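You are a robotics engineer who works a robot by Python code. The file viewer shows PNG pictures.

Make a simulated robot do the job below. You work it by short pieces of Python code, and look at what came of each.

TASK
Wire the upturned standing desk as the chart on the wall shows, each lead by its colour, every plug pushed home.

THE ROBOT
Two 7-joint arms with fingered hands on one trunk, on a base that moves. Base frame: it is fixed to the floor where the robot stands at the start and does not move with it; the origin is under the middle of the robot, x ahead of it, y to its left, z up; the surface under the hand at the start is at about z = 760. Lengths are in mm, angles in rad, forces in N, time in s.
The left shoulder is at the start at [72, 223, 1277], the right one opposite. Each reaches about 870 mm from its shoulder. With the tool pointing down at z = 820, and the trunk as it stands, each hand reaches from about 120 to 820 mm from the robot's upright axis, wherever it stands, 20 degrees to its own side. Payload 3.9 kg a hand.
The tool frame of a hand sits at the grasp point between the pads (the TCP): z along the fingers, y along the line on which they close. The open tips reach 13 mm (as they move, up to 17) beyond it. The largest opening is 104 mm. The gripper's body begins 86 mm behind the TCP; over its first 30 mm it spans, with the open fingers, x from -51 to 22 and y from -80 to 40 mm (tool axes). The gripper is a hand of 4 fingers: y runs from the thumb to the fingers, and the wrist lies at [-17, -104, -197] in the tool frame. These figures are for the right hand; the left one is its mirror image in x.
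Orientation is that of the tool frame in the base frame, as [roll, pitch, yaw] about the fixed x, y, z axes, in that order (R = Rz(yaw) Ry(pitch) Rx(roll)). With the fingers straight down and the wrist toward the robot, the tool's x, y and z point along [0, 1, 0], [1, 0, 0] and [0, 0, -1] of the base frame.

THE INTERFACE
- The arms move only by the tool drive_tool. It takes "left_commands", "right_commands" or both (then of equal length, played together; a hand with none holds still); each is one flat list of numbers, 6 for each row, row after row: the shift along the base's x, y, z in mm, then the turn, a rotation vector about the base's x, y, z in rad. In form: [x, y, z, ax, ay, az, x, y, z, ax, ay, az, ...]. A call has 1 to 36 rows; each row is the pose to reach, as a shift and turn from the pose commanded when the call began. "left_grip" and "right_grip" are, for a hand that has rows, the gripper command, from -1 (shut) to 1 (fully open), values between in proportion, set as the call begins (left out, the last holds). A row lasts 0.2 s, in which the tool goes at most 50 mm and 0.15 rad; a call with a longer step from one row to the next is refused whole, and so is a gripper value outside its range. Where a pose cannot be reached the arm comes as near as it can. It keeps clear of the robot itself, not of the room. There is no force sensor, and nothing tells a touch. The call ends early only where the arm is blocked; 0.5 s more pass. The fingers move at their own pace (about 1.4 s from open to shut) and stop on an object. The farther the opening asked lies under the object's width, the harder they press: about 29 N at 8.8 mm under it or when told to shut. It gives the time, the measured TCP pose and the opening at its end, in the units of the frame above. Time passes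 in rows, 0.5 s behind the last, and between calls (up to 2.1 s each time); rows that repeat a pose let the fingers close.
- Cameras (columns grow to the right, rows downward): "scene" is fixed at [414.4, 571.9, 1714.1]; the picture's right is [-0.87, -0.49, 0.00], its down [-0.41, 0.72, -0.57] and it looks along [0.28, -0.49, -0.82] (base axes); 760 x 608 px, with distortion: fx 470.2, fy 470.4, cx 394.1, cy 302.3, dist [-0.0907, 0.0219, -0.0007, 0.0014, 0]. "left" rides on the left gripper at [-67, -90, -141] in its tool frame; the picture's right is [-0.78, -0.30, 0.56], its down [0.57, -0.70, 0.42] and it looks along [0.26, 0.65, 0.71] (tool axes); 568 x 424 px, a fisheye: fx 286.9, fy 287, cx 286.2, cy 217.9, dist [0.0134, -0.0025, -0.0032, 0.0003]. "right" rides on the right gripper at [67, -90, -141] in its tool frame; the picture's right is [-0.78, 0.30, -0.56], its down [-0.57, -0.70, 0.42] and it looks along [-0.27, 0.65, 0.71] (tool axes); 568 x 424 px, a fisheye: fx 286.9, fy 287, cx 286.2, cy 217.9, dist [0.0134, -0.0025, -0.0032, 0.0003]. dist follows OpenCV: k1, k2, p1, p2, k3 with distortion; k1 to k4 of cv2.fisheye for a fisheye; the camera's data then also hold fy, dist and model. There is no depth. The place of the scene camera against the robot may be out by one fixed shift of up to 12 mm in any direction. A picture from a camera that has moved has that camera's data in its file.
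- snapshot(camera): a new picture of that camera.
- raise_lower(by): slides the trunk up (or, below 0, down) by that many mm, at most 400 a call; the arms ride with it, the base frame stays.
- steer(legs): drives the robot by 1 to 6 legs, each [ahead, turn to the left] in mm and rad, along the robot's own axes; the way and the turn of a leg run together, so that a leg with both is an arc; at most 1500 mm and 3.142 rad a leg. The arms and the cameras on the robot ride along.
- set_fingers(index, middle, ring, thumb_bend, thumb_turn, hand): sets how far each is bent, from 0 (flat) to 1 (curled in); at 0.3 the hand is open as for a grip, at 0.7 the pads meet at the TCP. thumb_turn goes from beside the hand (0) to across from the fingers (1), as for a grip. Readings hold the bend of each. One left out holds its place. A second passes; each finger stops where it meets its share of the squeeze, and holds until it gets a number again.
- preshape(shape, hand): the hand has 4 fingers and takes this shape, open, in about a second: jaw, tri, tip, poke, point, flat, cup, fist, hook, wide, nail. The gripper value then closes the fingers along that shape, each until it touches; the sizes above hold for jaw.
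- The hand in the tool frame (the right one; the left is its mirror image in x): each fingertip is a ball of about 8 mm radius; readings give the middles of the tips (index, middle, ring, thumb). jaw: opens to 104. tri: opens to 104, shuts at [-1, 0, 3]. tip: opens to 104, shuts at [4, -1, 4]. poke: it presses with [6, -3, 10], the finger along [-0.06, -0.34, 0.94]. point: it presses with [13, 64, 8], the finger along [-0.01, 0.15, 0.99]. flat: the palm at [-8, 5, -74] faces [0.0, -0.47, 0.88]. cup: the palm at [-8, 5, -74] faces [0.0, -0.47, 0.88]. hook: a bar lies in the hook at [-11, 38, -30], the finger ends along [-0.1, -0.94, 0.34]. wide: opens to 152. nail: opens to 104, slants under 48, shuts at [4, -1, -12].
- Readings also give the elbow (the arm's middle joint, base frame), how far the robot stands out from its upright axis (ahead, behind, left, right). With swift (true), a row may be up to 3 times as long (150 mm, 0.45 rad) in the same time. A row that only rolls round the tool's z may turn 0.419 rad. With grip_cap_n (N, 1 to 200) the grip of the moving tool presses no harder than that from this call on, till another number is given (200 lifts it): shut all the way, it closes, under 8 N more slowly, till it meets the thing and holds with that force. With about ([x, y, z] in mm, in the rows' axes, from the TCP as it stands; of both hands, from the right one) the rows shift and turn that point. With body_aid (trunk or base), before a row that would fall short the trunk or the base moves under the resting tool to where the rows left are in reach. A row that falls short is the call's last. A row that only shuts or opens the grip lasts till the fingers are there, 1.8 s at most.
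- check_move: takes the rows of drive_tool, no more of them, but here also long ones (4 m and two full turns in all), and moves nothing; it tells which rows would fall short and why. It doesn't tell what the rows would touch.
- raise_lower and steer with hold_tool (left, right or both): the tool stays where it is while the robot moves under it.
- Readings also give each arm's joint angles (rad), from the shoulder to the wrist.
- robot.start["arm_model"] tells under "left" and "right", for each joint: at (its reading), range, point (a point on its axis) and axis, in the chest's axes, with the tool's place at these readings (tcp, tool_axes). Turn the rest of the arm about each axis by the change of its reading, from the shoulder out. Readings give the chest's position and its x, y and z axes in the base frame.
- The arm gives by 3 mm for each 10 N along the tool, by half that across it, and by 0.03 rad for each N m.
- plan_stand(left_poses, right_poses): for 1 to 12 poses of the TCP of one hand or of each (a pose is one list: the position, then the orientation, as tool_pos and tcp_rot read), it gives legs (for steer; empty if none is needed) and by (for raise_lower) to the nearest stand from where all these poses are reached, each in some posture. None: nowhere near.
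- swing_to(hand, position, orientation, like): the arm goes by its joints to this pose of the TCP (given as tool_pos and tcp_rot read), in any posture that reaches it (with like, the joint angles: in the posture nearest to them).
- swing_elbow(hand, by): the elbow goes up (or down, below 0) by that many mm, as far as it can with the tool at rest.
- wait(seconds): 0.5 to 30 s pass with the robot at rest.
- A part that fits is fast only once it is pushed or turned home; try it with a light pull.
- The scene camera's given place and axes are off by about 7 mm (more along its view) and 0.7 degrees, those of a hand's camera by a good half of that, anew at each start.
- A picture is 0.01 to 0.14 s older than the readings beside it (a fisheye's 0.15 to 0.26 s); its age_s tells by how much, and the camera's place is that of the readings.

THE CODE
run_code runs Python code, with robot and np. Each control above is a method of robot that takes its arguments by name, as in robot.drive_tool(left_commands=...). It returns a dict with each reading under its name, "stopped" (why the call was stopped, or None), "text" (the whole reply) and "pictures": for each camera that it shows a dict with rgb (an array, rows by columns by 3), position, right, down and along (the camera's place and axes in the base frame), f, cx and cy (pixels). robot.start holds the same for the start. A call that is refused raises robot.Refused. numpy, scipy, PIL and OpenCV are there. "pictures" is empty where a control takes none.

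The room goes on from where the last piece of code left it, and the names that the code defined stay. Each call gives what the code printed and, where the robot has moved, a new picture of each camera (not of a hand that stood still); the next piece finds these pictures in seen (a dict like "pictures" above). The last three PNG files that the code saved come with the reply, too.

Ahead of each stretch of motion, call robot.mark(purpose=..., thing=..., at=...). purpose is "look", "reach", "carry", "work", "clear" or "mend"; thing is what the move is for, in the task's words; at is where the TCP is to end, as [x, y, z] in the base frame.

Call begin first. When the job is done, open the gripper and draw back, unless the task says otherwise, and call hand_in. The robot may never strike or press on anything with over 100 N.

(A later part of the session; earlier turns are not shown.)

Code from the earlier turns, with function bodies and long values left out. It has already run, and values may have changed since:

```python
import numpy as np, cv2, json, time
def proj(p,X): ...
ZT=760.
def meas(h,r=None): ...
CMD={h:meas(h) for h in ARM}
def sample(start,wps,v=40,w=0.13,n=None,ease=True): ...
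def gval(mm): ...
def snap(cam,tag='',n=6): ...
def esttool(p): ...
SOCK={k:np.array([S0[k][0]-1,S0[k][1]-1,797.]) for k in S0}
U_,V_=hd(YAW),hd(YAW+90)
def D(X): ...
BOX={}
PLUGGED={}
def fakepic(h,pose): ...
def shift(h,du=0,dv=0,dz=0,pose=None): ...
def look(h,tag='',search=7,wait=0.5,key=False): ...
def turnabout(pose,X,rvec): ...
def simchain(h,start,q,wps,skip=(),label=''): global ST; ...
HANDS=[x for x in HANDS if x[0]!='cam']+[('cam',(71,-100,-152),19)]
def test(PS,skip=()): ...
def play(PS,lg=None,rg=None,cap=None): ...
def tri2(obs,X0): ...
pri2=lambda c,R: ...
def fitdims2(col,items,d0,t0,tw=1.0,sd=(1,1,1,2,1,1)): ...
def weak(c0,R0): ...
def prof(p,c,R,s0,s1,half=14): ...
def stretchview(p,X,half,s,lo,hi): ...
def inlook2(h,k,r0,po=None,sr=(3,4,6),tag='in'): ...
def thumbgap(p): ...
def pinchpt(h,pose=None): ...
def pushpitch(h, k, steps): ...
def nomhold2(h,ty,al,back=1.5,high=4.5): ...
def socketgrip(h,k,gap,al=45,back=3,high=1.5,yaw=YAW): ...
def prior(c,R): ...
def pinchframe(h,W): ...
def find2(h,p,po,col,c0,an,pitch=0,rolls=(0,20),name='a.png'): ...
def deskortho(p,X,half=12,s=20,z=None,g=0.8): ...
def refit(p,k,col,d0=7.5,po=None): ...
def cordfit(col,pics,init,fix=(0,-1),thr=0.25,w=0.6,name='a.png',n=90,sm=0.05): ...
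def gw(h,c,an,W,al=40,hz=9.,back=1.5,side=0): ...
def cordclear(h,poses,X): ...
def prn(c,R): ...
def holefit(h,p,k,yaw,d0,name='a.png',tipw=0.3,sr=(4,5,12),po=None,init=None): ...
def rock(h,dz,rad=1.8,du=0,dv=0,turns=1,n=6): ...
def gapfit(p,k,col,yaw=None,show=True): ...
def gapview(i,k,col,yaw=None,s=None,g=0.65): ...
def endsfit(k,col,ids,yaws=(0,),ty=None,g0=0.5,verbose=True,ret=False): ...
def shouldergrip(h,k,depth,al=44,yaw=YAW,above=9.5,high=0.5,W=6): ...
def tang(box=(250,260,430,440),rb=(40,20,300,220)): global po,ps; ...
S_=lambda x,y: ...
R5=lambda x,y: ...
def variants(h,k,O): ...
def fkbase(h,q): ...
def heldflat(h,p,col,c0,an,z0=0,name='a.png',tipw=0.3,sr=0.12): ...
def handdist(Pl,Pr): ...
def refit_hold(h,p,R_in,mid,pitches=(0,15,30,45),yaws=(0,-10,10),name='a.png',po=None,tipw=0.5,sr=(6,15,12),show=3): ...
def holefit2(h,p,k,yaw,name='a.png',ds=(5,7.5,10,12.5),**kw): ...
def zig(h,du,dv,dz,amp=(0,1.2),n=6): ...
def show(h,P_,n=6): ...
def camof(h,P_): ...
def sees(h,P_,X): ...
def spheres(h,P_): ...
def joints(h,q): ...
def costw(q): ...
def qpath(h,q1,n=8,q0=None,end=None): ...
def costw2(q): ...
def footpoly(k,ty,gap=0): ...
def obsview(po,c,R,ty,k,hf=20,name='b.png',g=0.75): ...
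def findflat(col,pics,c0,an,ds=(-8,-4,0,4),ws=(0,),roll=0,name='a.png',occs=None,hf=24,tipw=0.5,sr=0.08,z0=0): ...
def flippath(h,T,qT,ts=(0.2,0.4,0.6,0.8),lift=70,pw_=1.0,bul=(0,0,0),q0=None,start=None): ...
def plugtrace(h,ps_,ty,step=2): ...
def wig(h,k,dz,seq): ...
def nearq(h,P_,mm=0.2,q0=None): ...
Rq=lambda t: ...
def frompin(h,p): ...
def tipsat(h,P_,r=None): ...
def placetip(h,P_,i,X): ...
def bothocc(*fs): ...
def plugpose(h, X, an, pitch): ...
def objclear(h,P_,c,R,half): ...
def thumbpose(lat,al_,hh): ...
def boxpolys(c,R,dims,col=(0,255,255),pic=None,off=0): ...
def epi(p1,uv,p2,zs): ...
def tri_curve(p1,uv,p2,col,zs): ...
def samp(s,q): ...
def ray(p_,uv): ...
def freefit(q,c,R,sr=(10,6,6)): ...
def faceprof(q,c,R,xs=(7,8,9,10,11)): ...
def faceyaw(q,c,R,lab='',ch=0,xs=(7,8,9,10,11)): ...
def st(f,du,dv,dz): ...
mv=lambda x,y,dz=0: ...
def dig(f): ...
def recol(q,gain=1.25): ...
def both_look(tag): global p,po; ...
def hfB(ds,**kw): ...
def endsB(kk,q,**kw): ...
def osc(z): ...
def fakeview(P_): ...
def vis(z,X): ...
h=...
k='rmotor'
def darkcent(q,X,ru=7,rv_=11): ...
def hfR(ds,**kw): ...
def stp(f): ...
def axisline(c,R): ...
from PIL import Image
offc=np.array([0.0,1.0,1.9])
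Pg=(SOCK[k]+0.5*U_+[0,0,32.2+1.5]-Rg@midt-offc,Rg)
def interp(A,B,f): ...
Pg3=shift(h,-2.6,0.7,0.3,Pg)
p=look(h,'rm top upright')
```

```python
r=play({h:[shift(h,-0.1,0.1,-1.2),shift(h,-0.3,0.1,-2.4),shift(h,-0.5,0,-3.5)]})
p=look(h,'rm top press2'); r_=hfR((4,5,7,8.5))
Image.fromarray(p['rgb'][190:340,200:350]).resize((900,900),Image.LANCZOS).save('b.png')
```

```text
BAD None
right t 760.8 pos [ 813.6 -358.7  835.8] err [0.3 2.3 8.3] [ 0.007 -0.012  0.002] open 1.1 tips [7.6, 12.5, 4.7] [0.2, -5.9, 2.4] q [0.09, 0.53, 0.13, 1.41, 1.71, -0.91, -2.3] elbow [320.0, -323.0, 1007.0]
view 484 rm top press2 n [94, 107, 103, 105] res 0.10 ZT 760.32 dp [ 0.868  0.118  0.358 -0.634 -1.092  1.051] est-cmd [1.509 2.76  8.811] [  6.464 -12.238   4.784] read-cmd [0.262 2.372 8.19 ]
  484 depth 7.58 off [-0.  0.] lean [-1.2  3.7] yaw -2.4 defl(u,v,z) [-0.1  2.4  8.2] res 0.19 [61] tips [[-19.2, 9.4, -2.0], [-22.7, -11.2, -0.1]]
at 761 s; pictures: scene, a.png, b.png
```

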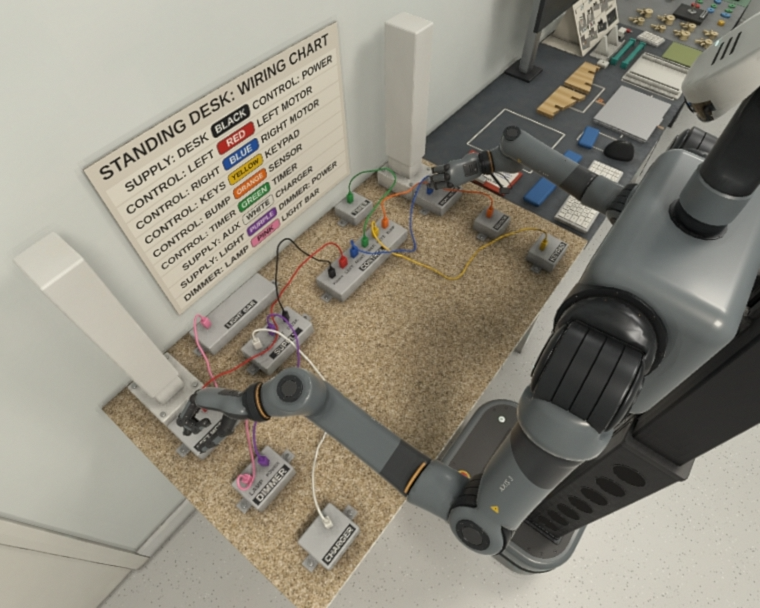

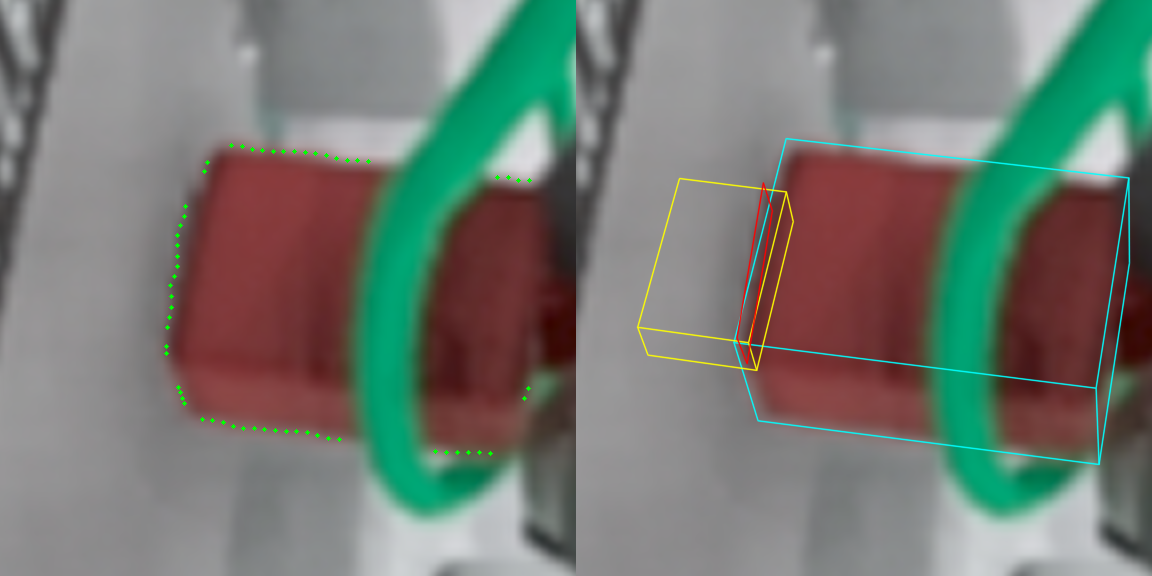

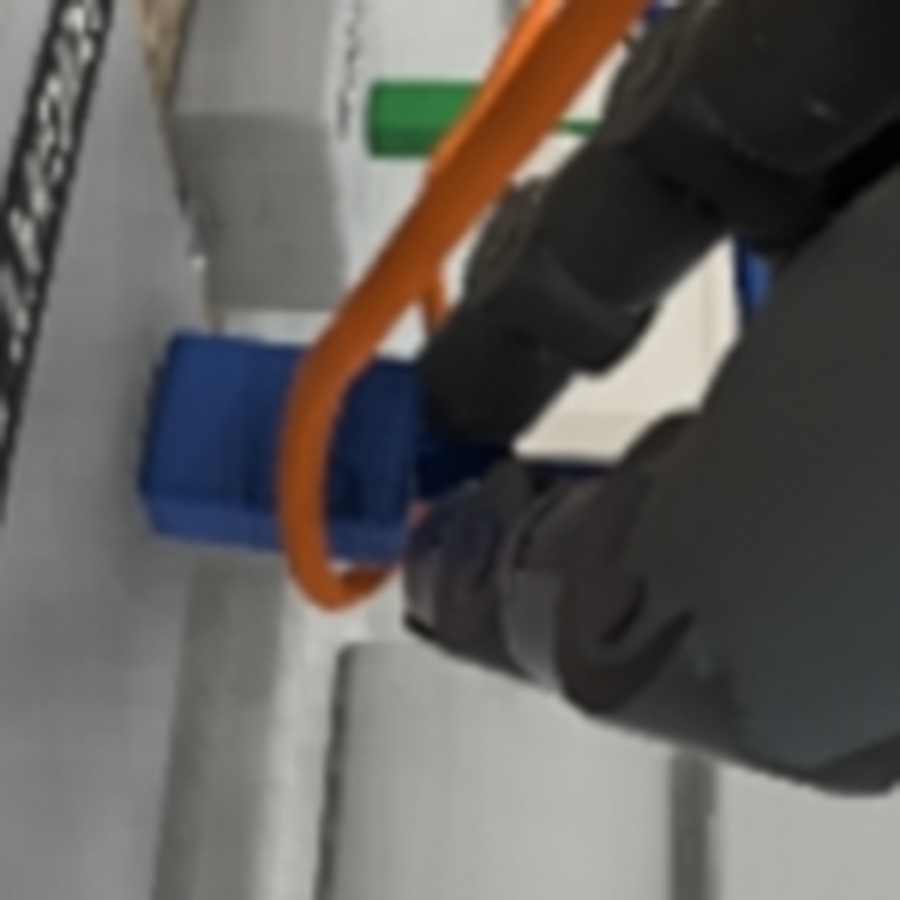

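```python
r=play({h:[shift(h,-0.1,0.8,-0.7),shift(h,-0.3,1.4,-1.6),shift(h,-0.5,1.6,-2.5)]})
p=look(h,'rm top press3'); r_=hfR((7,8,9))
Image.fromarray(p['rgb'][190:340,200:350]).resize((900,900),Image.LANCZOS).save('b.png')
```

```text
BAD None
right t 762.3 pos [ 813.9 -356.9  834.7] err [0.8 2.4 9.7] [ 0.006 -0.012  0.005] open 1.7 tips [7.6, 12.5, 4.7] [-0.4, -6.9, 3.0] q [0.09, 0.52, 0.13, 1.41, 1.72, -0.91, -2.31] elbow [320.0, -322.0, 1006.0]
view 485 rm top press3 n [93, 107, 103, 105] res 0.10 ZT 760.32 dp [ 0.044  0.77   0.12  -0.304 -0.977 -0.166] est-cmd [0.891 3.094 9.779] [  6.49  -14.053   5.773] read-cmd [0.746 2.52  9.59 ]
  485 depth 8.06 off [ 0.2 -0.4] lean [2.8 1.1] yaw -1.8 defl(u,v,z) [0.4 2.6 9.6] res 0.07 [55] tips [[-18.6, 9.8, -0.4], [-21.0, -11.0, 1.5]]
at 763 s; pictures: scene, a.png, b.png
```

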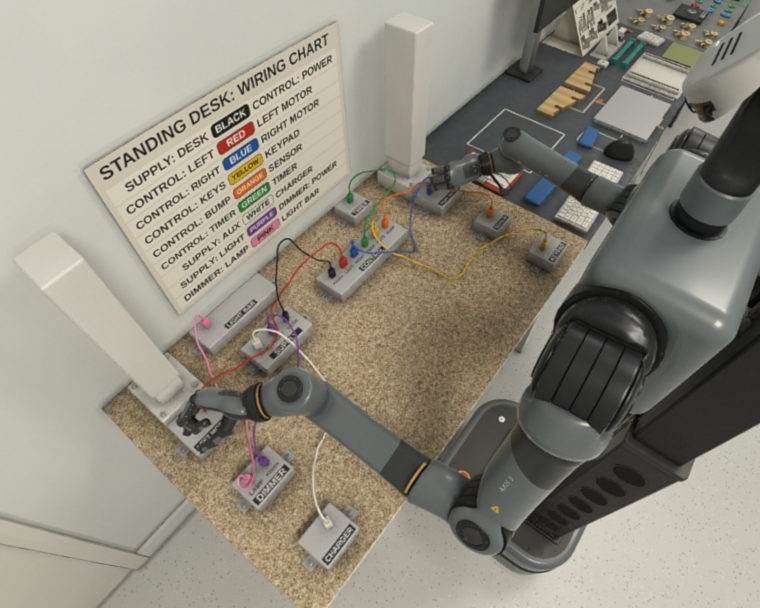

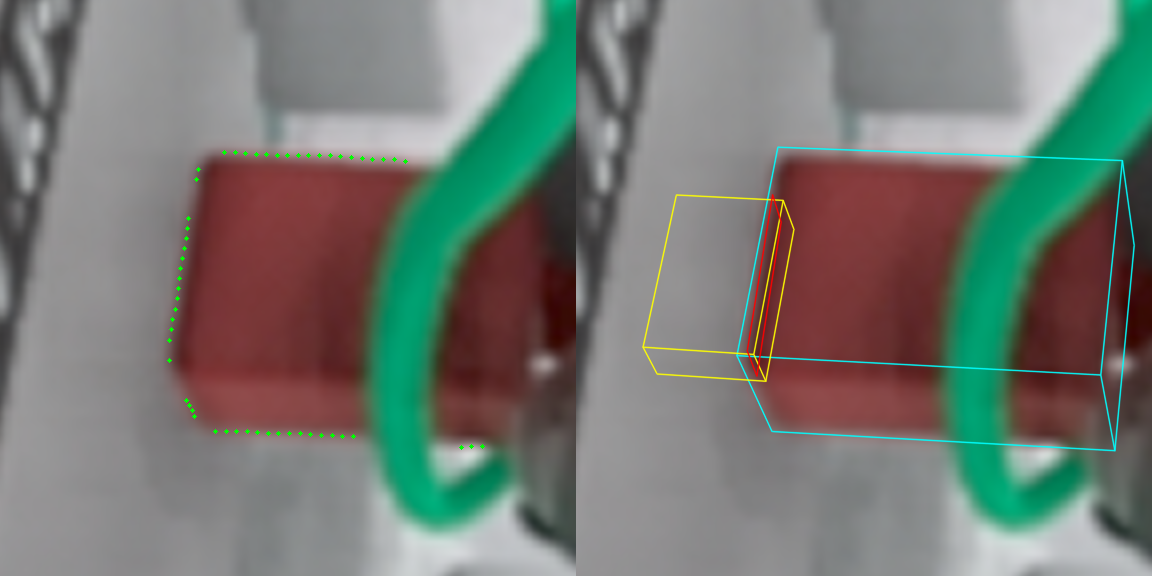

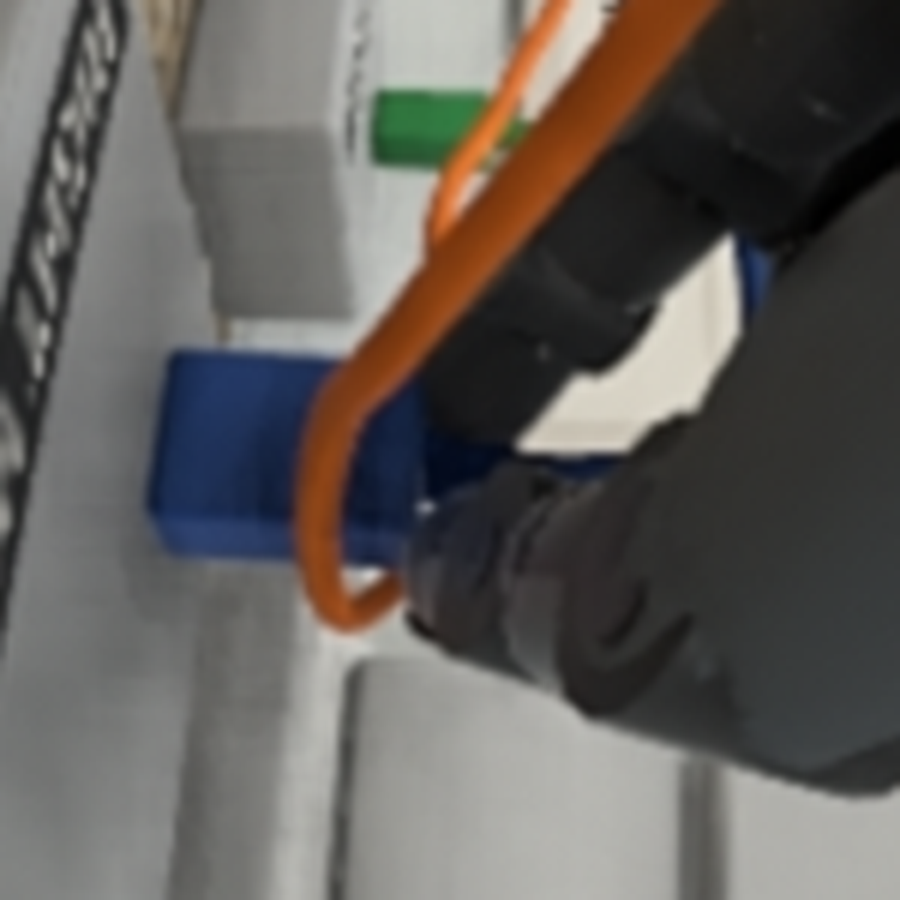

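```python
r=play({h:[shift(h,-0.1,0.4,-0.9),shift(h,-0.2,0.4,-1.8)]})
p=look(h,'rm top press4'); r_=hfR((7,8,9))
try:
    endsB('rmotor',p,yaws=(0,))
except Exception as e: print(e)
Image.fromarray(p['rgb'][190:340,200:350]).resize((900,900),Image.LANCZOS).save('b.png')
```

```text
BAD None
right t 763.4 pos [ 814.  -356.4  834.4] err [ 1.1  2.5 11.2] [ 0.005 -0.014  0.004] open 1.8 tips [7.6, 12.5, 4.7] [-0.4, -6.9, 3.0] q [0.09, 0.52, 0.12, 1.41, 1.72, -0.91, -2.31] elbow [317.0, -321.0, 1008.0]
view 486 rm top press4 n [93, 106, 102, 104] res 0.11 ZT 760.32 dp [-0.034  0.869  0.028  0.127 -0.621 -0.85 ] est-cmd [ 1.111  3.062 11.375] [  6.504 -15.679   4.999] read-cmd [ 0.792  2.297 11.09 ]
  486 depth 8.18 off [ 0.1 -0.2] lean [1.8 1.1] yaw -0.3 defl(u,v,z) [ 0.5  2.4 11.1] res 0.14 [59] tips [[-18.5, 10.1, -0.7], [-20.9, -10.8, 0.6]]
rmotor centre h 14.36 gap 0.61 yaw -0 lean [1.6 1.1] res 0.13
    view 486  bottom 0.60 (20) top -
at 764 s; pictures: scene, a.png, b.png
```

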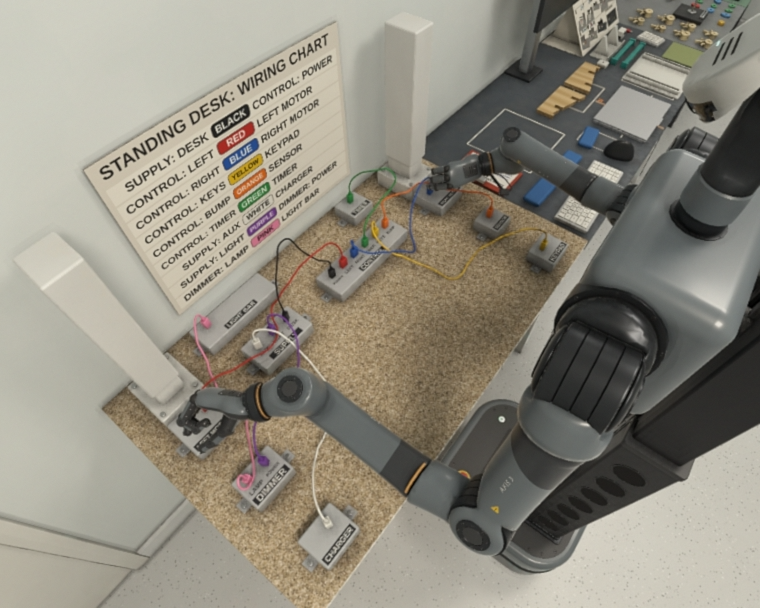

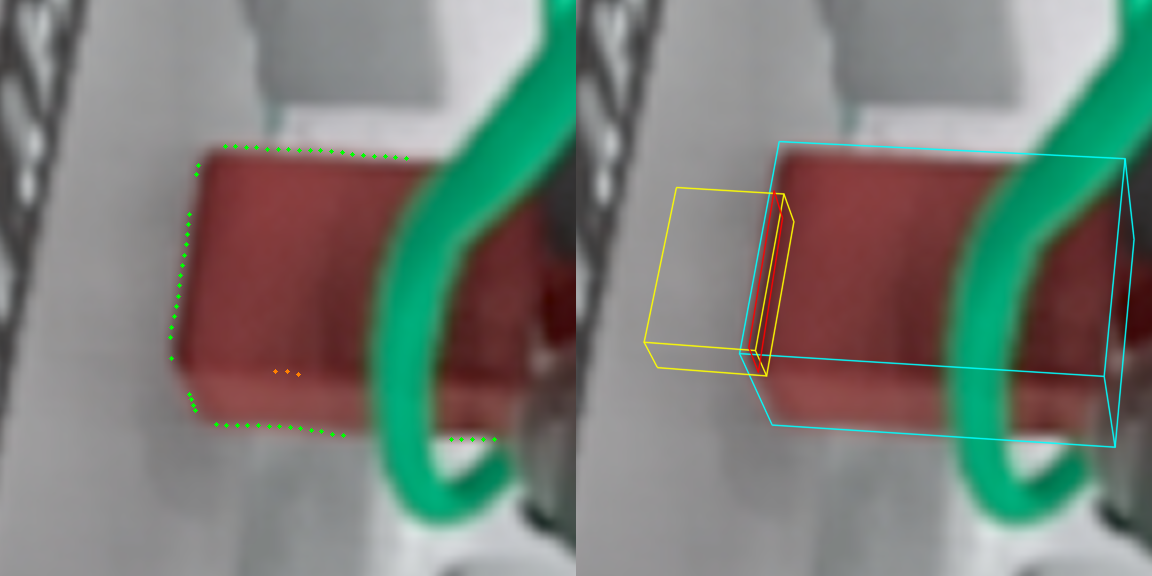

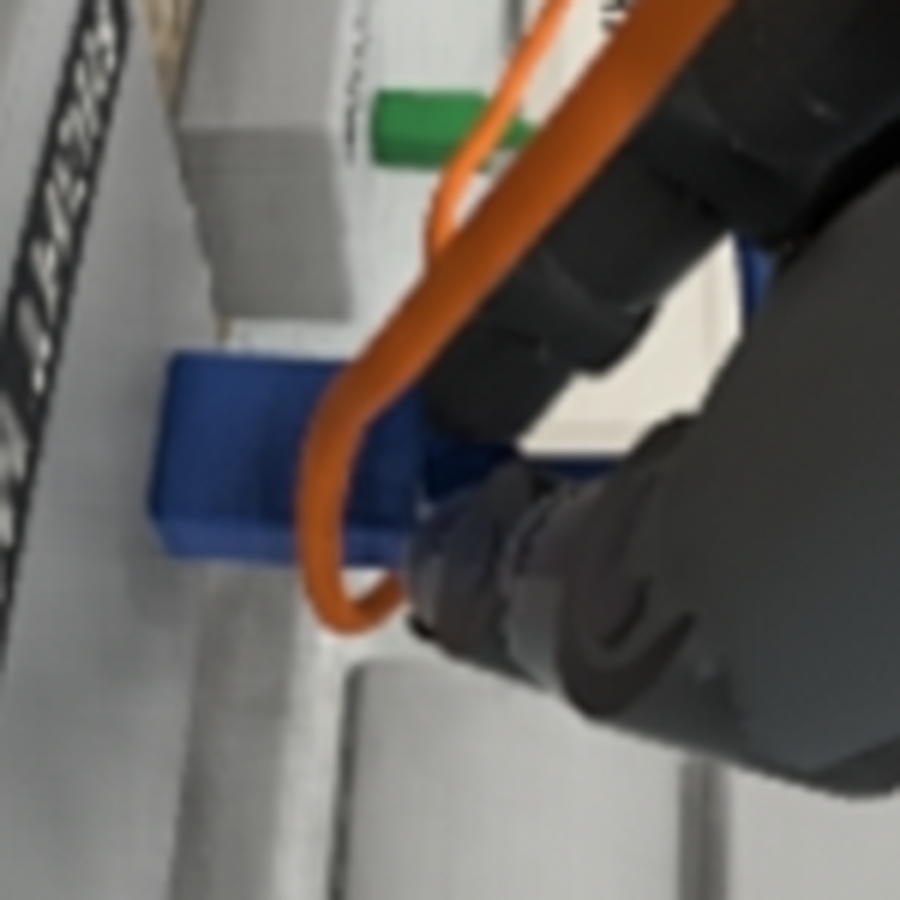

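```python
r=play({h:[shift(h,0.3,1.1,0)]})
p=look(h,'rm top press5'); r_=hfR((7,8,9))
endsB('rmotor',p,yaws=(0,))
Image.fromarray(p['rgb'][190:340,200:350]).resize((900,900),Image.LANCZOS).save('b.png')
```

```text
BAD None
right t 764.3 pos [ 814. -355.  835.] err [ 0.6  2.8 11.8] [ 0.008 -0.014  0.003] open 2.1 tips [7.6, 12.5, 4.7] [0.1, -7.7, 3.0] q [0.09, 0.52, 0.12, 1.41, 1.71, -0.91, -2.31] elbow [317.0, -321.0, 1006.0]
view 487 rm top press5 n [94, 105, 101, 103] res 0.10 ZT 760.32 dp [0.265 0.068 0.209 0.767 0.194 0.104] est-cmd [ 0.992  2.483 11.329] [  6.422 -15.528   4.571] read-cmd [ 0.65   2.846 11.79 ]
  487 depth 8.21 off [ 0.2 -0.5] lean [2.6 0.6] yaw -2.1 defl(u,v,z) [ 0.3  2.9 11.8] res 0.09 [57] tips [[-18.6, 10.5, -0.3], [-20.2, -11.0, 1.3]]
rmotor centre h 14.28 gap 0.53 yaw -2 lean [2.1 0.2] res 0.10
    view 487  bottom 0.55 (21) top -
at 765 s; pictures: scene, a.png, b.png
```

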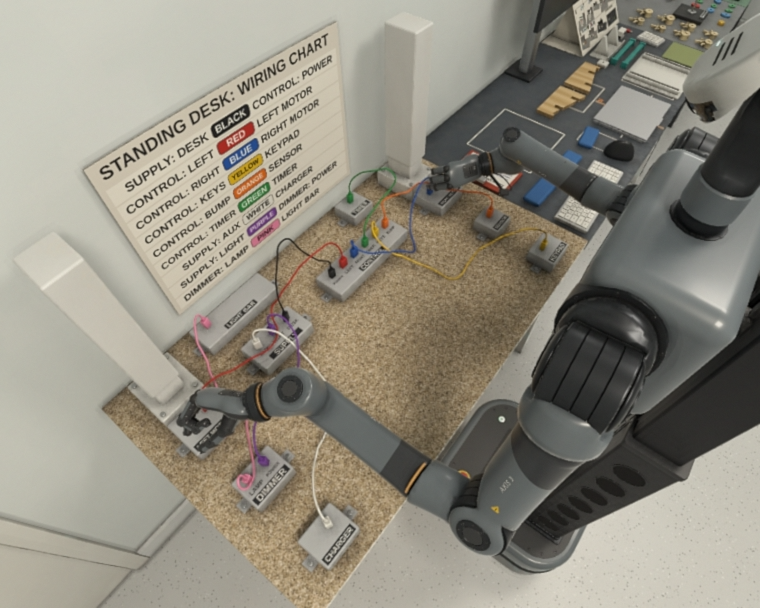

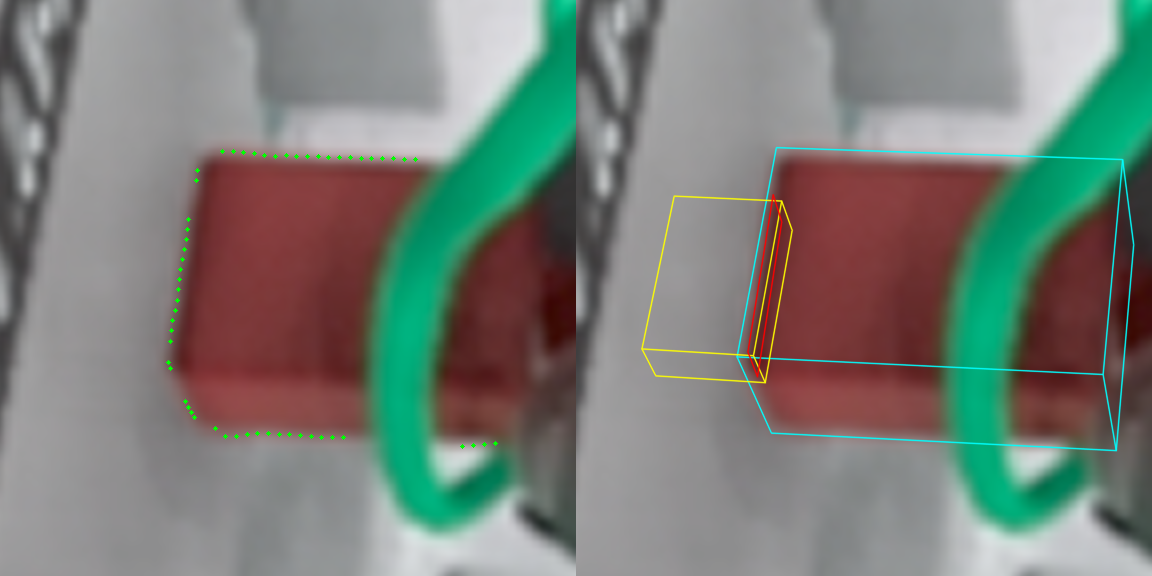

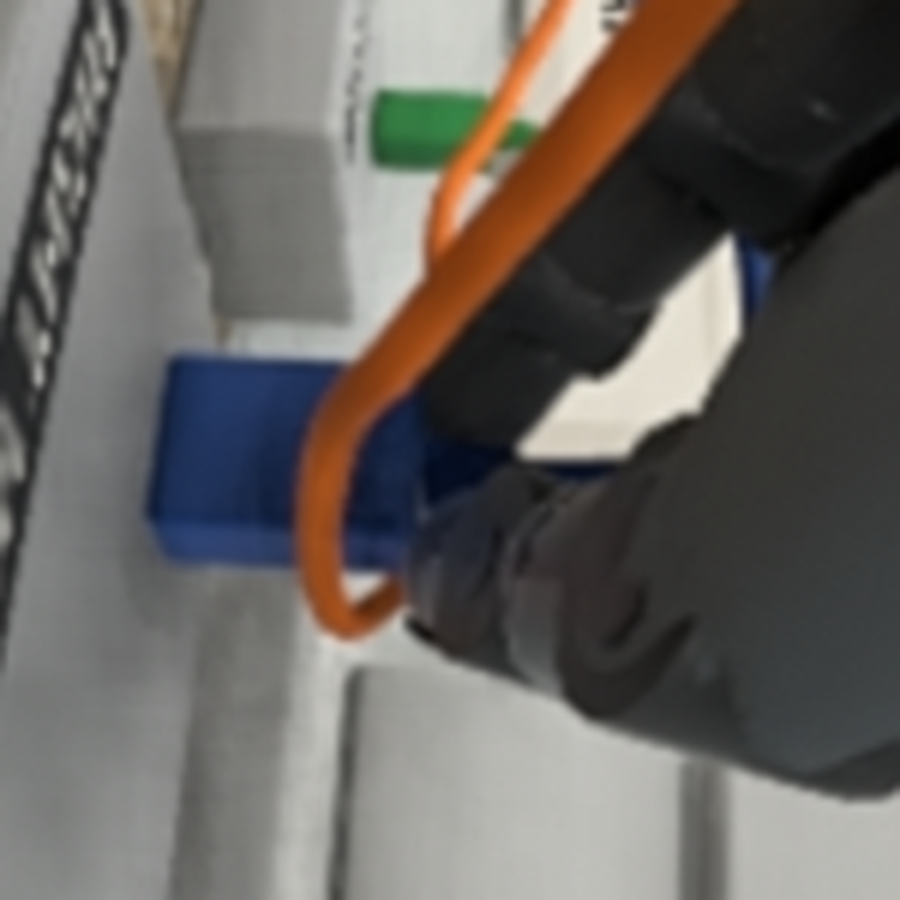

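```python
PLUGGED['rmotor']='blue'
sc=robot.snapshot(camera='scene')['pictures']['scene']
lf=robot.snapshot(camera='left')['pictures']['left']
Image.fromarray(sc['rgb'][130:300,330:570]).resize((1440,1020),Image.LANCZOS).save('a.png')
g=(255*(p['rgb']/255.)**0.65).astype(np.uint8)
Image.fromarray(g[60:340,200:480]).resize((1120,1120),Image.LANCZOS).save('b.png')
Image.fromarray(lf['rgb']).resize((1136,848),Image.LANCZOS).save('c.png')
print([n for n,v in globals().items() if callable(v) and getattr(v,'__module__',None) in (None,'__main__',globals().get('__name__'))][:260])
print(HANDS)
```

```text
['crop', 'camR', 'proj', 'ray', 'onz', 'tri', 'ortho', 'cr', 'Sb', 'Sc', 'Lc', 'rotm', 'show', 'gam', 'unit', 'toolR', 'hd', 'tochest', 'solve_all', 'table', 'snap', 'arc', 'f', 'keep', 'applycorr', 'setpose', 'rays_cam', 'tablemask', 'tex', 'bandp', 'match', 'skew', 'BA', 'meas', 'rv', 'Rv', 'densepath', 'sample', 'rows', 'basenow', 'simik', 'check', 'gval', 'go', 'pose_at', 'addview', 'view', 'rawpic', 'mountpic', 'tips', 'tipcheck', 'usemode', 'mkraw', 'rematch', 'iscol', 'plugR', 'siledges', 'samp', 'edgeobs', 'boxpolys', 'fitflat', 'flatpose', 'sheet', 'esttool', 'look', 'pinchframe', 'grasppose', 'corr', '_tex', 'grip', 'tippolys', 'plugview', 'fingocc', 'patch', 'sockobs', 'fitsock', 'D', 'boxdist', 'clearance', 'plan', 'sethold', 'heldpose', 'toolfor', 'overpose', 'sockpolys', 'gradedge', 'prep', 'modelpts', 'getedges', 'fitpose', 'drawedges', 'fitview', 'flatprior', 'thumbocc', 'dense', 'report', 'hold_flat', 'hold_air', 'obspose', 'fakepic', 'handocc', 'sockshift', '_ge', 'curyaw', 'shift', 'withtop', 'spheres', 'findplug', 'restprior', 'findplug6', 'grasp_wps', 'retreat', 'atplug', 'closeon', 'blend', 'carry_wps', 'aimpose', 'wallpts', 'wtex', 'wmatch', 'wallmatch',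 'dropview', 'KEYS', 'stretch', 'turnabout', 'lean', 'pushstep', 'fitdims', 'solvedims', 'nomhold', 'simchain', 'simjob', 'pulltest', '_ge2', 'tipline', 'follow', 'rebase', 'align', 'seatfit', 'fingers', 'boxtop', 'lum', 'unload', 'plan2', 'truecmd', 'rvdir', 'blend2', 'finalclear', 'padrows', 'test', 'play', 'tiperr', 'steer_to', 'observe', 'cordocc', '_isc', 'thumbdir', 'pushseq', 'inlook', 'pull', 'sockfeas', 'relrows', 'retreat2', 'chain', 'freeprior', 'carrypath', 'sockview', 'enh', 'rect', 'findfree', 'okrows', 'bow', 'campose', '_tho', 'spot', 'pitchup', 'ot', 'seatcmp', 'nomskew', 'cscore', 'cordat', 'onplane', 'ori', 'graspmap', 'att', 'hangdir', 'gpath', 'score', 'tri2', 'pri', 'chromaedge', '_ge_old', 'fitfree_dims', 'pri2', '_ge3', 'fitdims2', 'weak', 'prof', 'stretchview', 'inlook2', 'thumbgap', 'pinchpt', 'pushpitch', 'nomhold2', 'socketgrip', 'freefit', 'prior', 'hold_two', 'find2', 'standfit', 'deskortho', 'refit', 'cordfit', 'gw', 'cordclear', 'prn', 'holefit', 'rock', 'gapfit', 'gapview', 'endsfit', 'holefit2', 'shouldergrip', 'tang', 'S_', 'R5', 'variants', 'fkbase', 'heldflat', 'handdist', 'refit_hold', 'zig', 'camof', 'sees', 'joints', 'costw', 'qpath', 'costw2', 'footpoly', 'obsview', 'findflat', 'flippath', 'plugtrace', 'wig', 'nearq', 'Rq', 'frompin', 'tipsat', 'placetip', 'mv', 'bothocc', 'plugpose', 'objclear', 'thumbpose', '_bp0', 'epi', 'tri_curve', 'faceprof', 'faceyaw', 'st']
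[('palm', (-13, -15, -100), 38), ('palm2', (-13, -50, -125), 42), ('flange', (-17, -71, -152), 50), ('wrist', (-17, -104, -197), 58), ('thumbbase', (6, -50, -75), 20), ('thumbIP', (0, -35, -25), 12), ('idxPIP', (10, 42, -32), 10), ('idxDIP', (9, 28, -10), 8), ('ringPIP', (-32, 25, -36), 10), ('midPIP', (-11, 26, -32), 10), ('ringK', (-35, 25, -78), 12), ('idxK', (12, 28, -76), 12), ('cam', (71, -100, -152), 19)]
at 765 s; pictures: a.png, b.png, c.png
```

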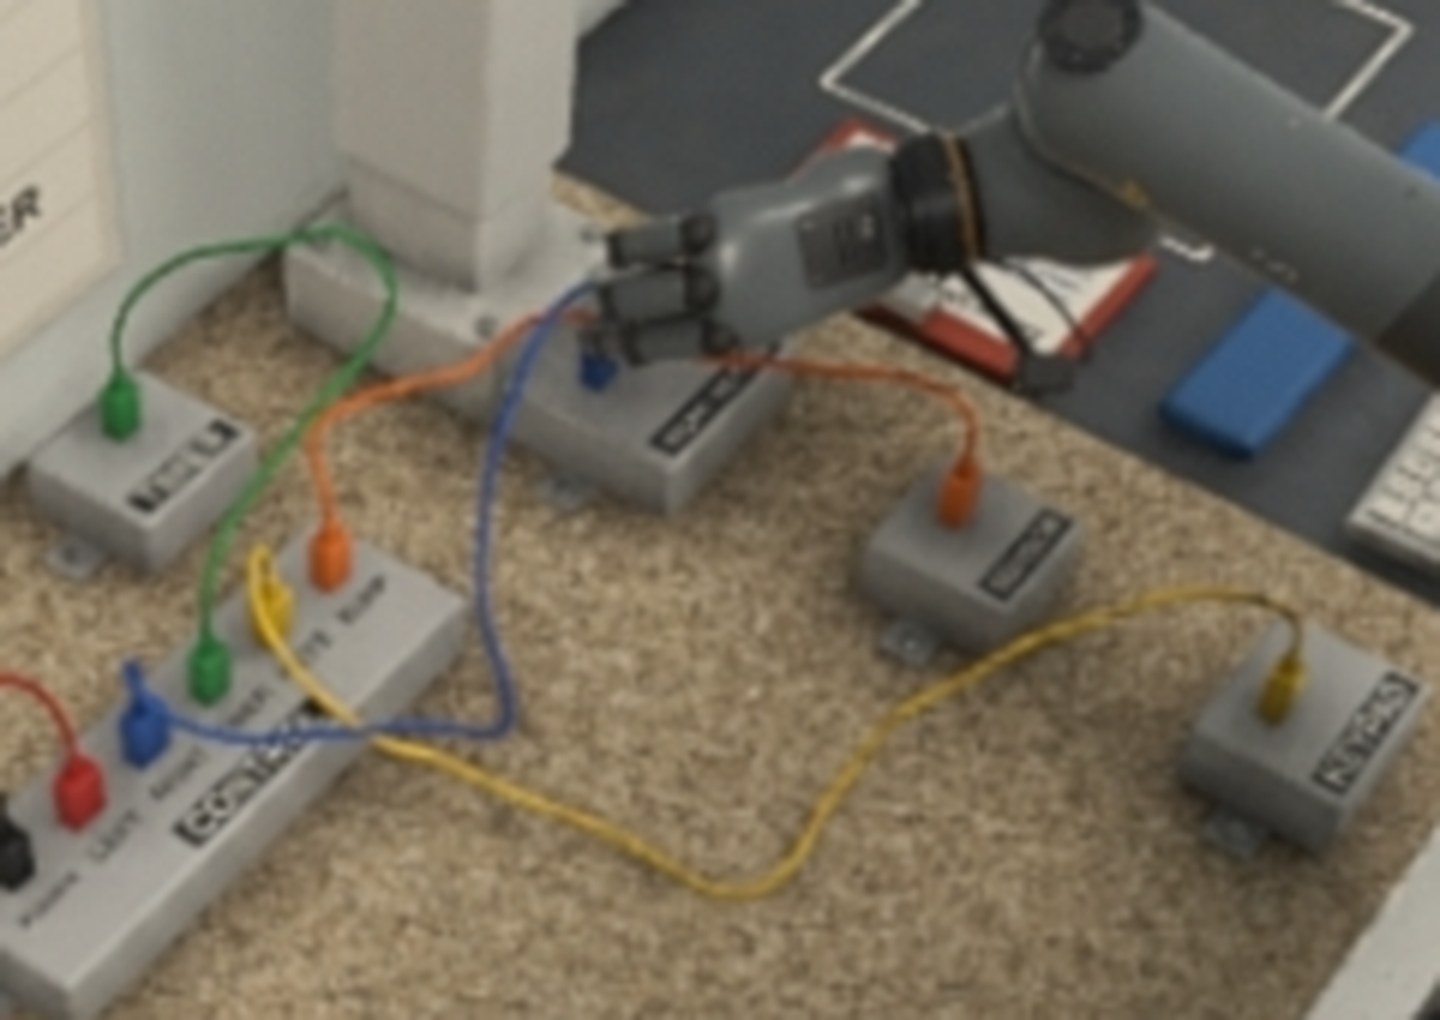

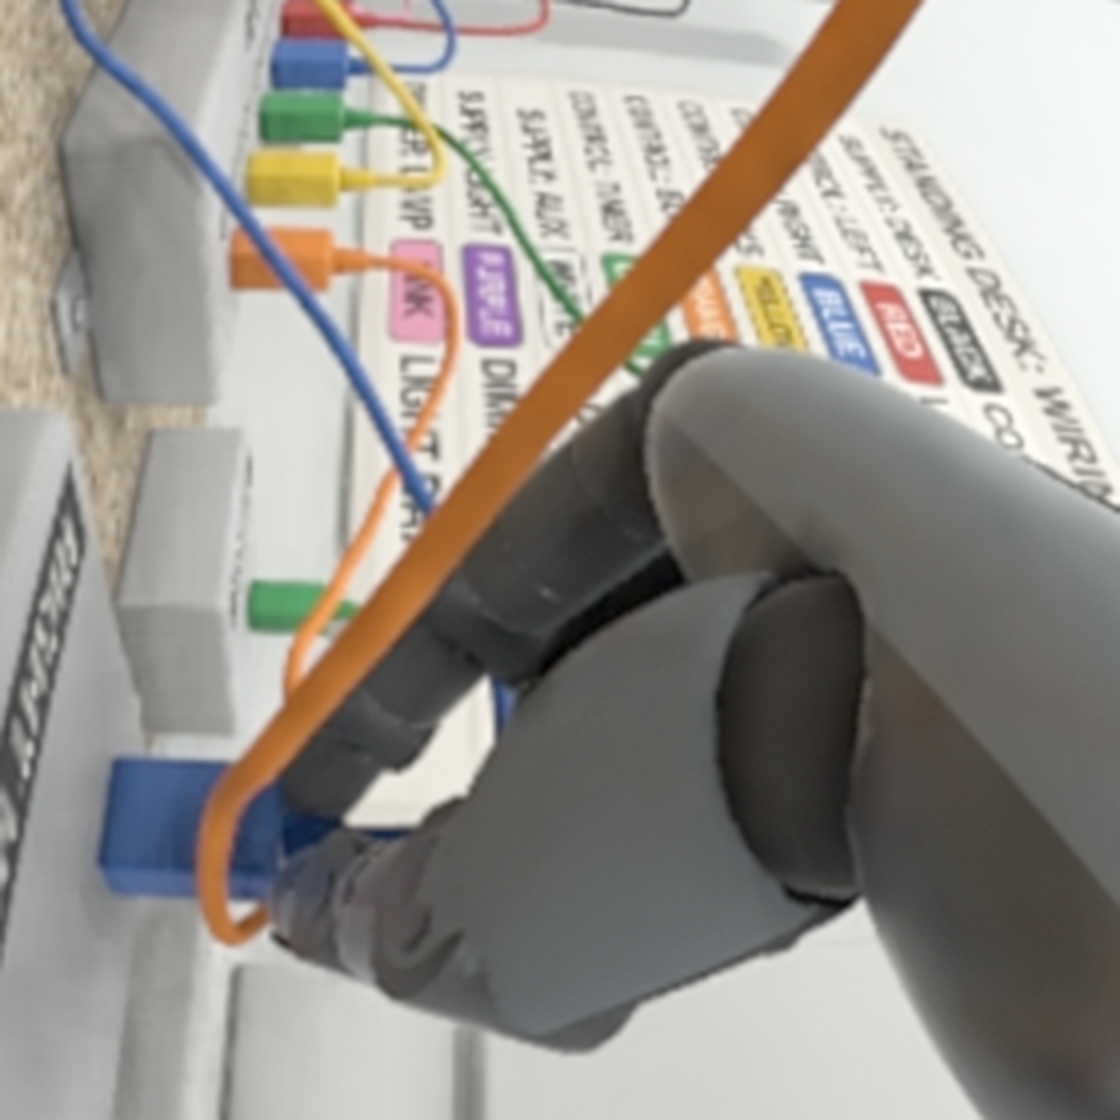

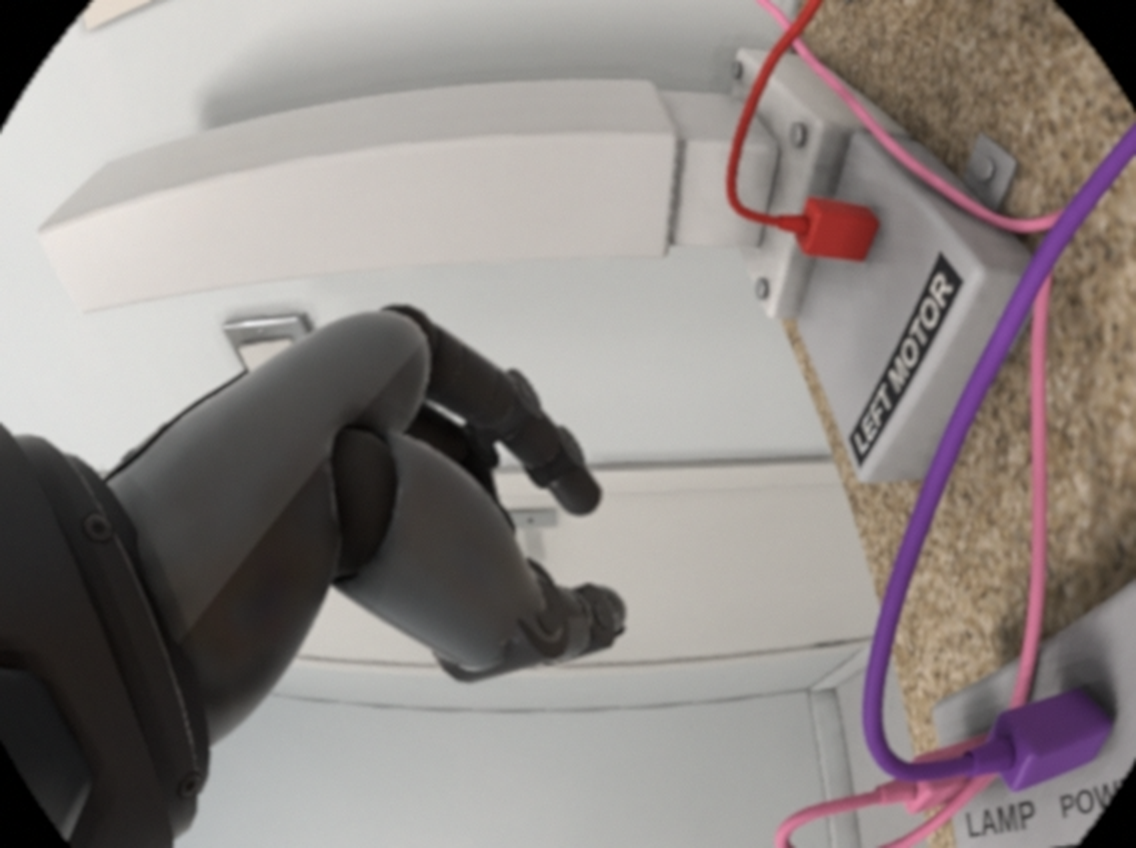

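```python
ps_=snap('scene','before release')
print('socket check',proj(ps_,SOCK['rmotor']+[0,0,14]),(330+597/6-0.5,130+370/6-0.5),proj(ps_,SOCK['c_right']+[0,0,14]),(330+143/6-0.5,130+735/6-0.5),proj(ps_,SOCK['sensor']+[0,0,14]),(330+958/6-0.5,130+497/6-0.5))
def dens(P,n=40):
    P=np.array(P,float); s=np.r_[0,np.cumsum(np.linalg.norm(np.diff(P,axis=0),axis=1))]; t=np.linspace(0,s[-1],n)
    return np.stack([np.interp(t,s,P[:,j]) for j in range(P.shape[1])],1)
def tricurves(pa,A,pb,B,zs):
    B=dens(B,400); out=[]
    for uv in A:
        d_=ray(pa,uv); Xs=pa['position']+zs[:,None]*d_; q=proj(pb,Xs)
        dd=np.linalg.norm(q[:,None]-B[None],axis=2).min(1); i=dd.argmin(); out.append((Xs[i],dd[i]))
    return out
A=np.array([(65,10),(100,65),(145,100),(200,170),(260,245),(330,330),(380,410),(430,505),(470,595),(503,685),(508,740)])/4+[200,60]-0.5
B=np.array([(625,283),(595,287),(560,308),(535,345),(510,400),(492,470),(485,540),(483,600),(495,660),(510,700),(505,730)])/6+[330,130]-0.5
XB=[]
for X,e in tricurves(p,A,ps_,B,np.arange(100,450,0.5)):
    d_=X-SOCK[k]; print('blue u %.0f v %.0f z %.0f e %.1f'%(d_@U_,d_@V_,d_[2],e)); XB.append(X)
A=np.array([(900,0),(790,150),(670,290),(520,440),(400,600),(290,720),(225,790),(210,880)])/4+[200,60]-0.5
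B=np.array([(600,335),(720,355),(800,368),(880,375),(940,385),(968,405),(972,440)])/6+[330,130]-0.5
XO2=[]
for X,e in tricurves(p,A,ps_,B,np.arange(30,220,0.5)):
    d_=X-SOCK[k]; print('orange u %.0f v %.0f z %.0f e %.1f'%(d_@U_,d_@V_,d_[2],e)); XO2.append(X)
t,Rt=esttool(p)
for nm,X,r_ in spheres(h,(t,Rt)): d_=X-SOCK[k]; print(nm,'u %.0f v %.0f z %.0f r %d'%(d_@U_,d_@V_,d_[2],r_))
```

```text
socket check [429.599 188.769] (429.0, 191.16666666666666) [353.577 251.436] (353.3333333333333, 252.0) [489.487 211.985] (489.16666666666663, 212.33333333333331)
blue u -63 v 160 z -31 e 0.1
blue u -52 v 153 z -23 e 0.1
blue u -45 v 149 z -12 e 0.1
blue u -34 v 137 z 1 e 0.1
blue u -24 v 123 z 15 e 0.1
blue u -14 v 106 z 31 e 0.1
blue u -8 v 89 z 41 e 0.0
blue u -2 v 69 z 51 e 0.1
blue u 2 v 50 z 59 e 0.1
blue u 3 v 31 z 64 e 0.1
blue u 0 v 19 z 64 e 0.1
orange u -137 v -12 z 71 e 0.0
orange u -122 v -6 z 69 e 0.0
orange u -107 v -5 z 62 e 0.0
orange u -102 v -18 z 50 e 0.0
orange u -82 v -18 z 42 e 0.1
orange u -73 v -26 z 32 e 0.0
orange u -69 v -31 z 27 e 0.0
orange u -14 v -15 z 19 e 0.0
palm u -81 v -30 z 99 r 38
palm2 u -105 v -65 z 103 r 42
flange u -127 v -89 z 115 r 50
wrist u -168 v -123 z 131 r 58
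thumbbase u -73 v -57 z 61 r 20
thumbIP u -27 v -40 z 43 r 12
idxPIP u -31 v 36 z 59 r 10
idxDIP u -13 v 24 z 44 r 8
ringPIP u -13 v 8 z 90 r 10
midPIP u -21 v 15 z 72 r 10
ringK u -47 v 4 z 115 r 12
idxK u -70 v 20 z 78 r 12
cam u -177 v -92 z 37 r 19
at 765 s; pictures: none, as the robot has not moved
```

```python
for kk in SOCK: print(kk,D(SOCK[kk]).round(),end='; ')
print()
print('robot',D(np.array([235.7,59.4,0])).round(),'left tcp',D(CMD['left'][0]).round(),CMD['left'][0][2]-ZT,'cam',D(camof('left',CMD['left'])[0]).round(),camof('left',CMD['left'])[0][2]-ZT)
for hh in ('left','right'):
    q=lf if hh=='left' else p
    B_=np.c_[U_,V_,[0,0,1]]
    print(hh,'along',q['along']@B_,'right',q['right']@B_,'down',q['down']@B_)
print(BOX)
```

```text
c_power [876. 149.]; c_left [876. 108.]; c_right [876.  66.]; c_timer [876.  24.]; c_keys [876. -18.]; c_bump [876. -60.]; s_aux [876. 399.]; s_light [876. 354.]; s_desk [876. 309.]; lightbar [1010.  434.]; lmotor [856. 569.]; d_lamp [676. 616.]; d_power [676. 572.]; timer [1012.  -75.]; rmotor [ 857. -240.]; charger [506. 579.]; keypad [ 507. -251.]; sensor [ 677. -266.]; 
robot [226.  90.] left tcp [762. 626.] 151.98516166835145 cam [680. 466.] 152.41361634712302
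left along [ 0.626  0.78  -0.009] right [-0.031  0.013 -1.   ] down [-0.779  0.626  0.032]
right along [ 0.8    0.6   -0.007] right [-0.018  0.036  0.999] down [ 0.6   -0.799  0.039]
{'control': (np.float64(818.0795874600067), np.float64(898.6035788778356), np.float64(-85.72039616467141), np.float64(181.3574014189605), 36), 'supply': (np.float64(813.3919690289678), np.float64(900.7234340958431), np.float64(282.6899051935071), np.float64(427.48415101331614), 36), 'lightbar': (np.float64(950.253046307879), np.float64(1028.565865102556), np.float64(257.2762605608683), np.float64(474.40466511739737), 36), 'lmotor': (np.float64(784.213951503624), np.float64(889.5821344837404), np.float64(539.5571148655141), np.float64(645.5762850223141), 36), 'dimmer': (np.float64(622.4301714803637), np.float64(697.7224405517998), np.float64(543.5643348110993), np.float64(640.7534353977466), 36), 'charger': (np.float64(455.5251648113676), np.float64(529.5582211190847), np.float64(548.073182251215), np.float64(638.2073622626328), 36), 'timer': (np.float64(956.0143220924276), np.float64(1030.0589101379928), np.float64(-109.13470075477994), np.float64(-30.158743174353518), 36), 'rmotor': (np.float64(792.0061238790837), np.float64(891.6663201382835), np.float64(-311.301731542683), np.float64(-207.82035942103093), 36), 'sensor': (633, 706, -310, -227, 36), 'keypad': (np.float64(458.83095356633373), np.float64(528.906761385496), np.float64(-309.41404041579455), np.float64(-207.8304685994858), 36), 'Lcol': (920, 1005, 560, 630, 430), 'Rcol': (925, 1007, -314, -241, 430), 'Lplate': (888, 1040, 540, 646, 47), 'Rplate': (890, 1040, -350, -205, 47), 'wall': (1055, 1200, -2000, 2000, 1500), 'desk': (420, 1060, -1500, 716, 0)}
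at 765 s; pictures: none, as the robot has not moved
```

```python
m,Rm=meas(h)
U3=(m-np.array([0.3,1.0,1.5]),CMD[h][1])
R1=[interp(CMD[h],U3,0.7),shift(h,-1,0,1.5,U3),shift(h,-13,0,6,U3),shift(h,-28,0,16,U3),shift(h,-40,0,34,U3)]
RF=shift(h,-185,45,125,U3)
R2=sample(R1[-1],[shift(h,-65,4,75,U3),shift(h,-115,20,110,U3),RF],v=42)
L0=CMD['left']
LF=shift('left',-215,-55,35,turnabout(L0,L0[0],np.radians([0,0,-16])))
L2=sample(L0,[interp(shift('left',0,0,18,L0),LF,0.4),LF],v=42)
print(len(R2),len(L2))
XBd=dens(np.array(XB+[SOCK[k]+[0,0,58]+5*V_,SOCK[k]+[0,0,42]]),80); XOd=dens(np.array([SOCK['sensor']+[0,0,35],SOCK['sensor']+[0,0,65]+12*U_]+XO2),80)
cordclear(h,R1[2:]+R2,XBd); cordclear(h,R1[2:]+R2,XOd)
n_=max(len(R2),len(L2))
R2=sample(R1[-1],[shift(h,-65,4,75,U3),shift(h,-115,20,110,U3),RF],v=42,n=n_)
L2=sample(L0,[interp(shift('left',0,0,18,L0),LF,0.4),LF],v=42,n=n_)
test({'right':R1+R2,'left':[L0]*len(R1)+L2},skip=('rmotor',))
for nm in ('XW','XP','XY','XY2'):
    try: print(nm,end=''); cordclear('left' if nm in ('XW','XP') else 'right',L2 if nm in ('XW','XP') else R2,np.array(globals()[nm]))
    except Exception as e: print(e)
for hh,P_ in (('left',LF),('right',RF)):
    q=fakepic(hh,P_); print(hh,D(q['position']).round(),round(q['position'][2]-ZT),{kk:(proj(q,SOCK[kk]+[0,0,12]).round().astype(int).tolist(),int(np.linalg.norm(SOCK[kk]-q['position']))) for kk in SOCK if 0<proj(q,SOCK[kk])[0]<568 and 0<proj(q,SOCK[kk])[1]<424})
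```

```text
6 7
 cord clearance [('idx', (14, 0)), ('thumb', (21, 0)), ('idxDIP', (23, 0)), ('midPIP', (27, 0)), ('ringPIP', (32, 0))]
 cord clearance [('thumb', (10, 0)), ('palm', (13, 0)), ('thumbIP', (18, 0)), ('thumbbase', (24, 0)), ('palm2', (27, 0))]
right
 clear: [('cam', (23.9, 'sensor', 0)), ('thumbIP', (26.9, 'rmotor', 0)), ('idxDIP', (31.8, 'rmotor', 0)), ('thumbbase', (38.7, 'rmotor', 0)), ('idxPIP', (44.9, 'rmotor', 0))]
 ik: maxerr 0.0 0.000 minmargin 0.14 qend [-0.566  0.434  0.326  2.37   1.542 -0.947 -1.903] elbow [ 124. -271. 1024.]
left
 clear: [('thumbIP', (87.0, 'plug d_lamp', 5)), ('thumbbase', (92.0, 'plug d_power', 4)), ('idxDIP', (106.5, 'plug lmotor', 4)), ('idxPIP', (107.7, 'plug lmotor', 4)), ('palm2', (114.8, 'plug d_power', 4))]
 ik: maxerr 0.0 0.000 minmargin 0.17 qend [-0.981  0.288  0.114  2.291 -0.947 -0.362  0.464] elbow [ 102.  356. 1082.]
  12 rows; every row is in reach
XW cord clearance [('thumb', (87, 6)), ('thumbIP', (90, 4)), ('idx', (94, 6)), ('thumbbase', (99, 4)), ('idxDIP', (102, 6))]
XP cord clearance [('cam', (136, 0)), ('thumbbase', (144, 0)), ('palm', (148, 0)), ('palm2', (152, 0)), ('idxK', (154, 0))]
XY cord clearance [('idxPIP', (208, 0)), ('idxDIP', (211, 0)), ('idx', (212, 0)), ('midPIP', (226, 0)), ('idxK', (227, 0))]
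XY2 cord clearance [('cam', (81, 4)), ('thumbbase', (110, 6)), ('palm2', (115, 6)), ('flange', (120, 6)), ('palm', (122, 6))]
left [424. 440.] 187 {'s_aux': ([370, 17], 478), 'lightbar': ([349, 38], 606), 'lmotor': ([368, 123], 475), 'd_lamp': ([405, 211], 342), 'd_power': ([414, 177], 322), 'charger': ([498, 309], 221)}
right [ 506. -278.] 200 {'c_power': ([217, 154], 588), 'c_left': ([213, 168], 559), 'c_right': ([208, 184], 531), 'c_timer': ([203, 202], 505), 'c_keys': ([198, 222], 481), 'c_bump': ([193, 244], 459), 's_aux': ([238, 93], 788), 's_light': ([235, 102], 750), 's_desk': ([231, 111], 713), 'lightbar': ([244, 126], 888), 'lmotor': ([246, 62], 931), 'd_lamp': ([245, 3], 924), 'd_power': ([243, 6], 881), 'timer': ([210, 287], 569), 'rmotor': ([164, 357], 389), 'sensor': ([68, 343], 237)}
at 765 s; pictures: scene
```

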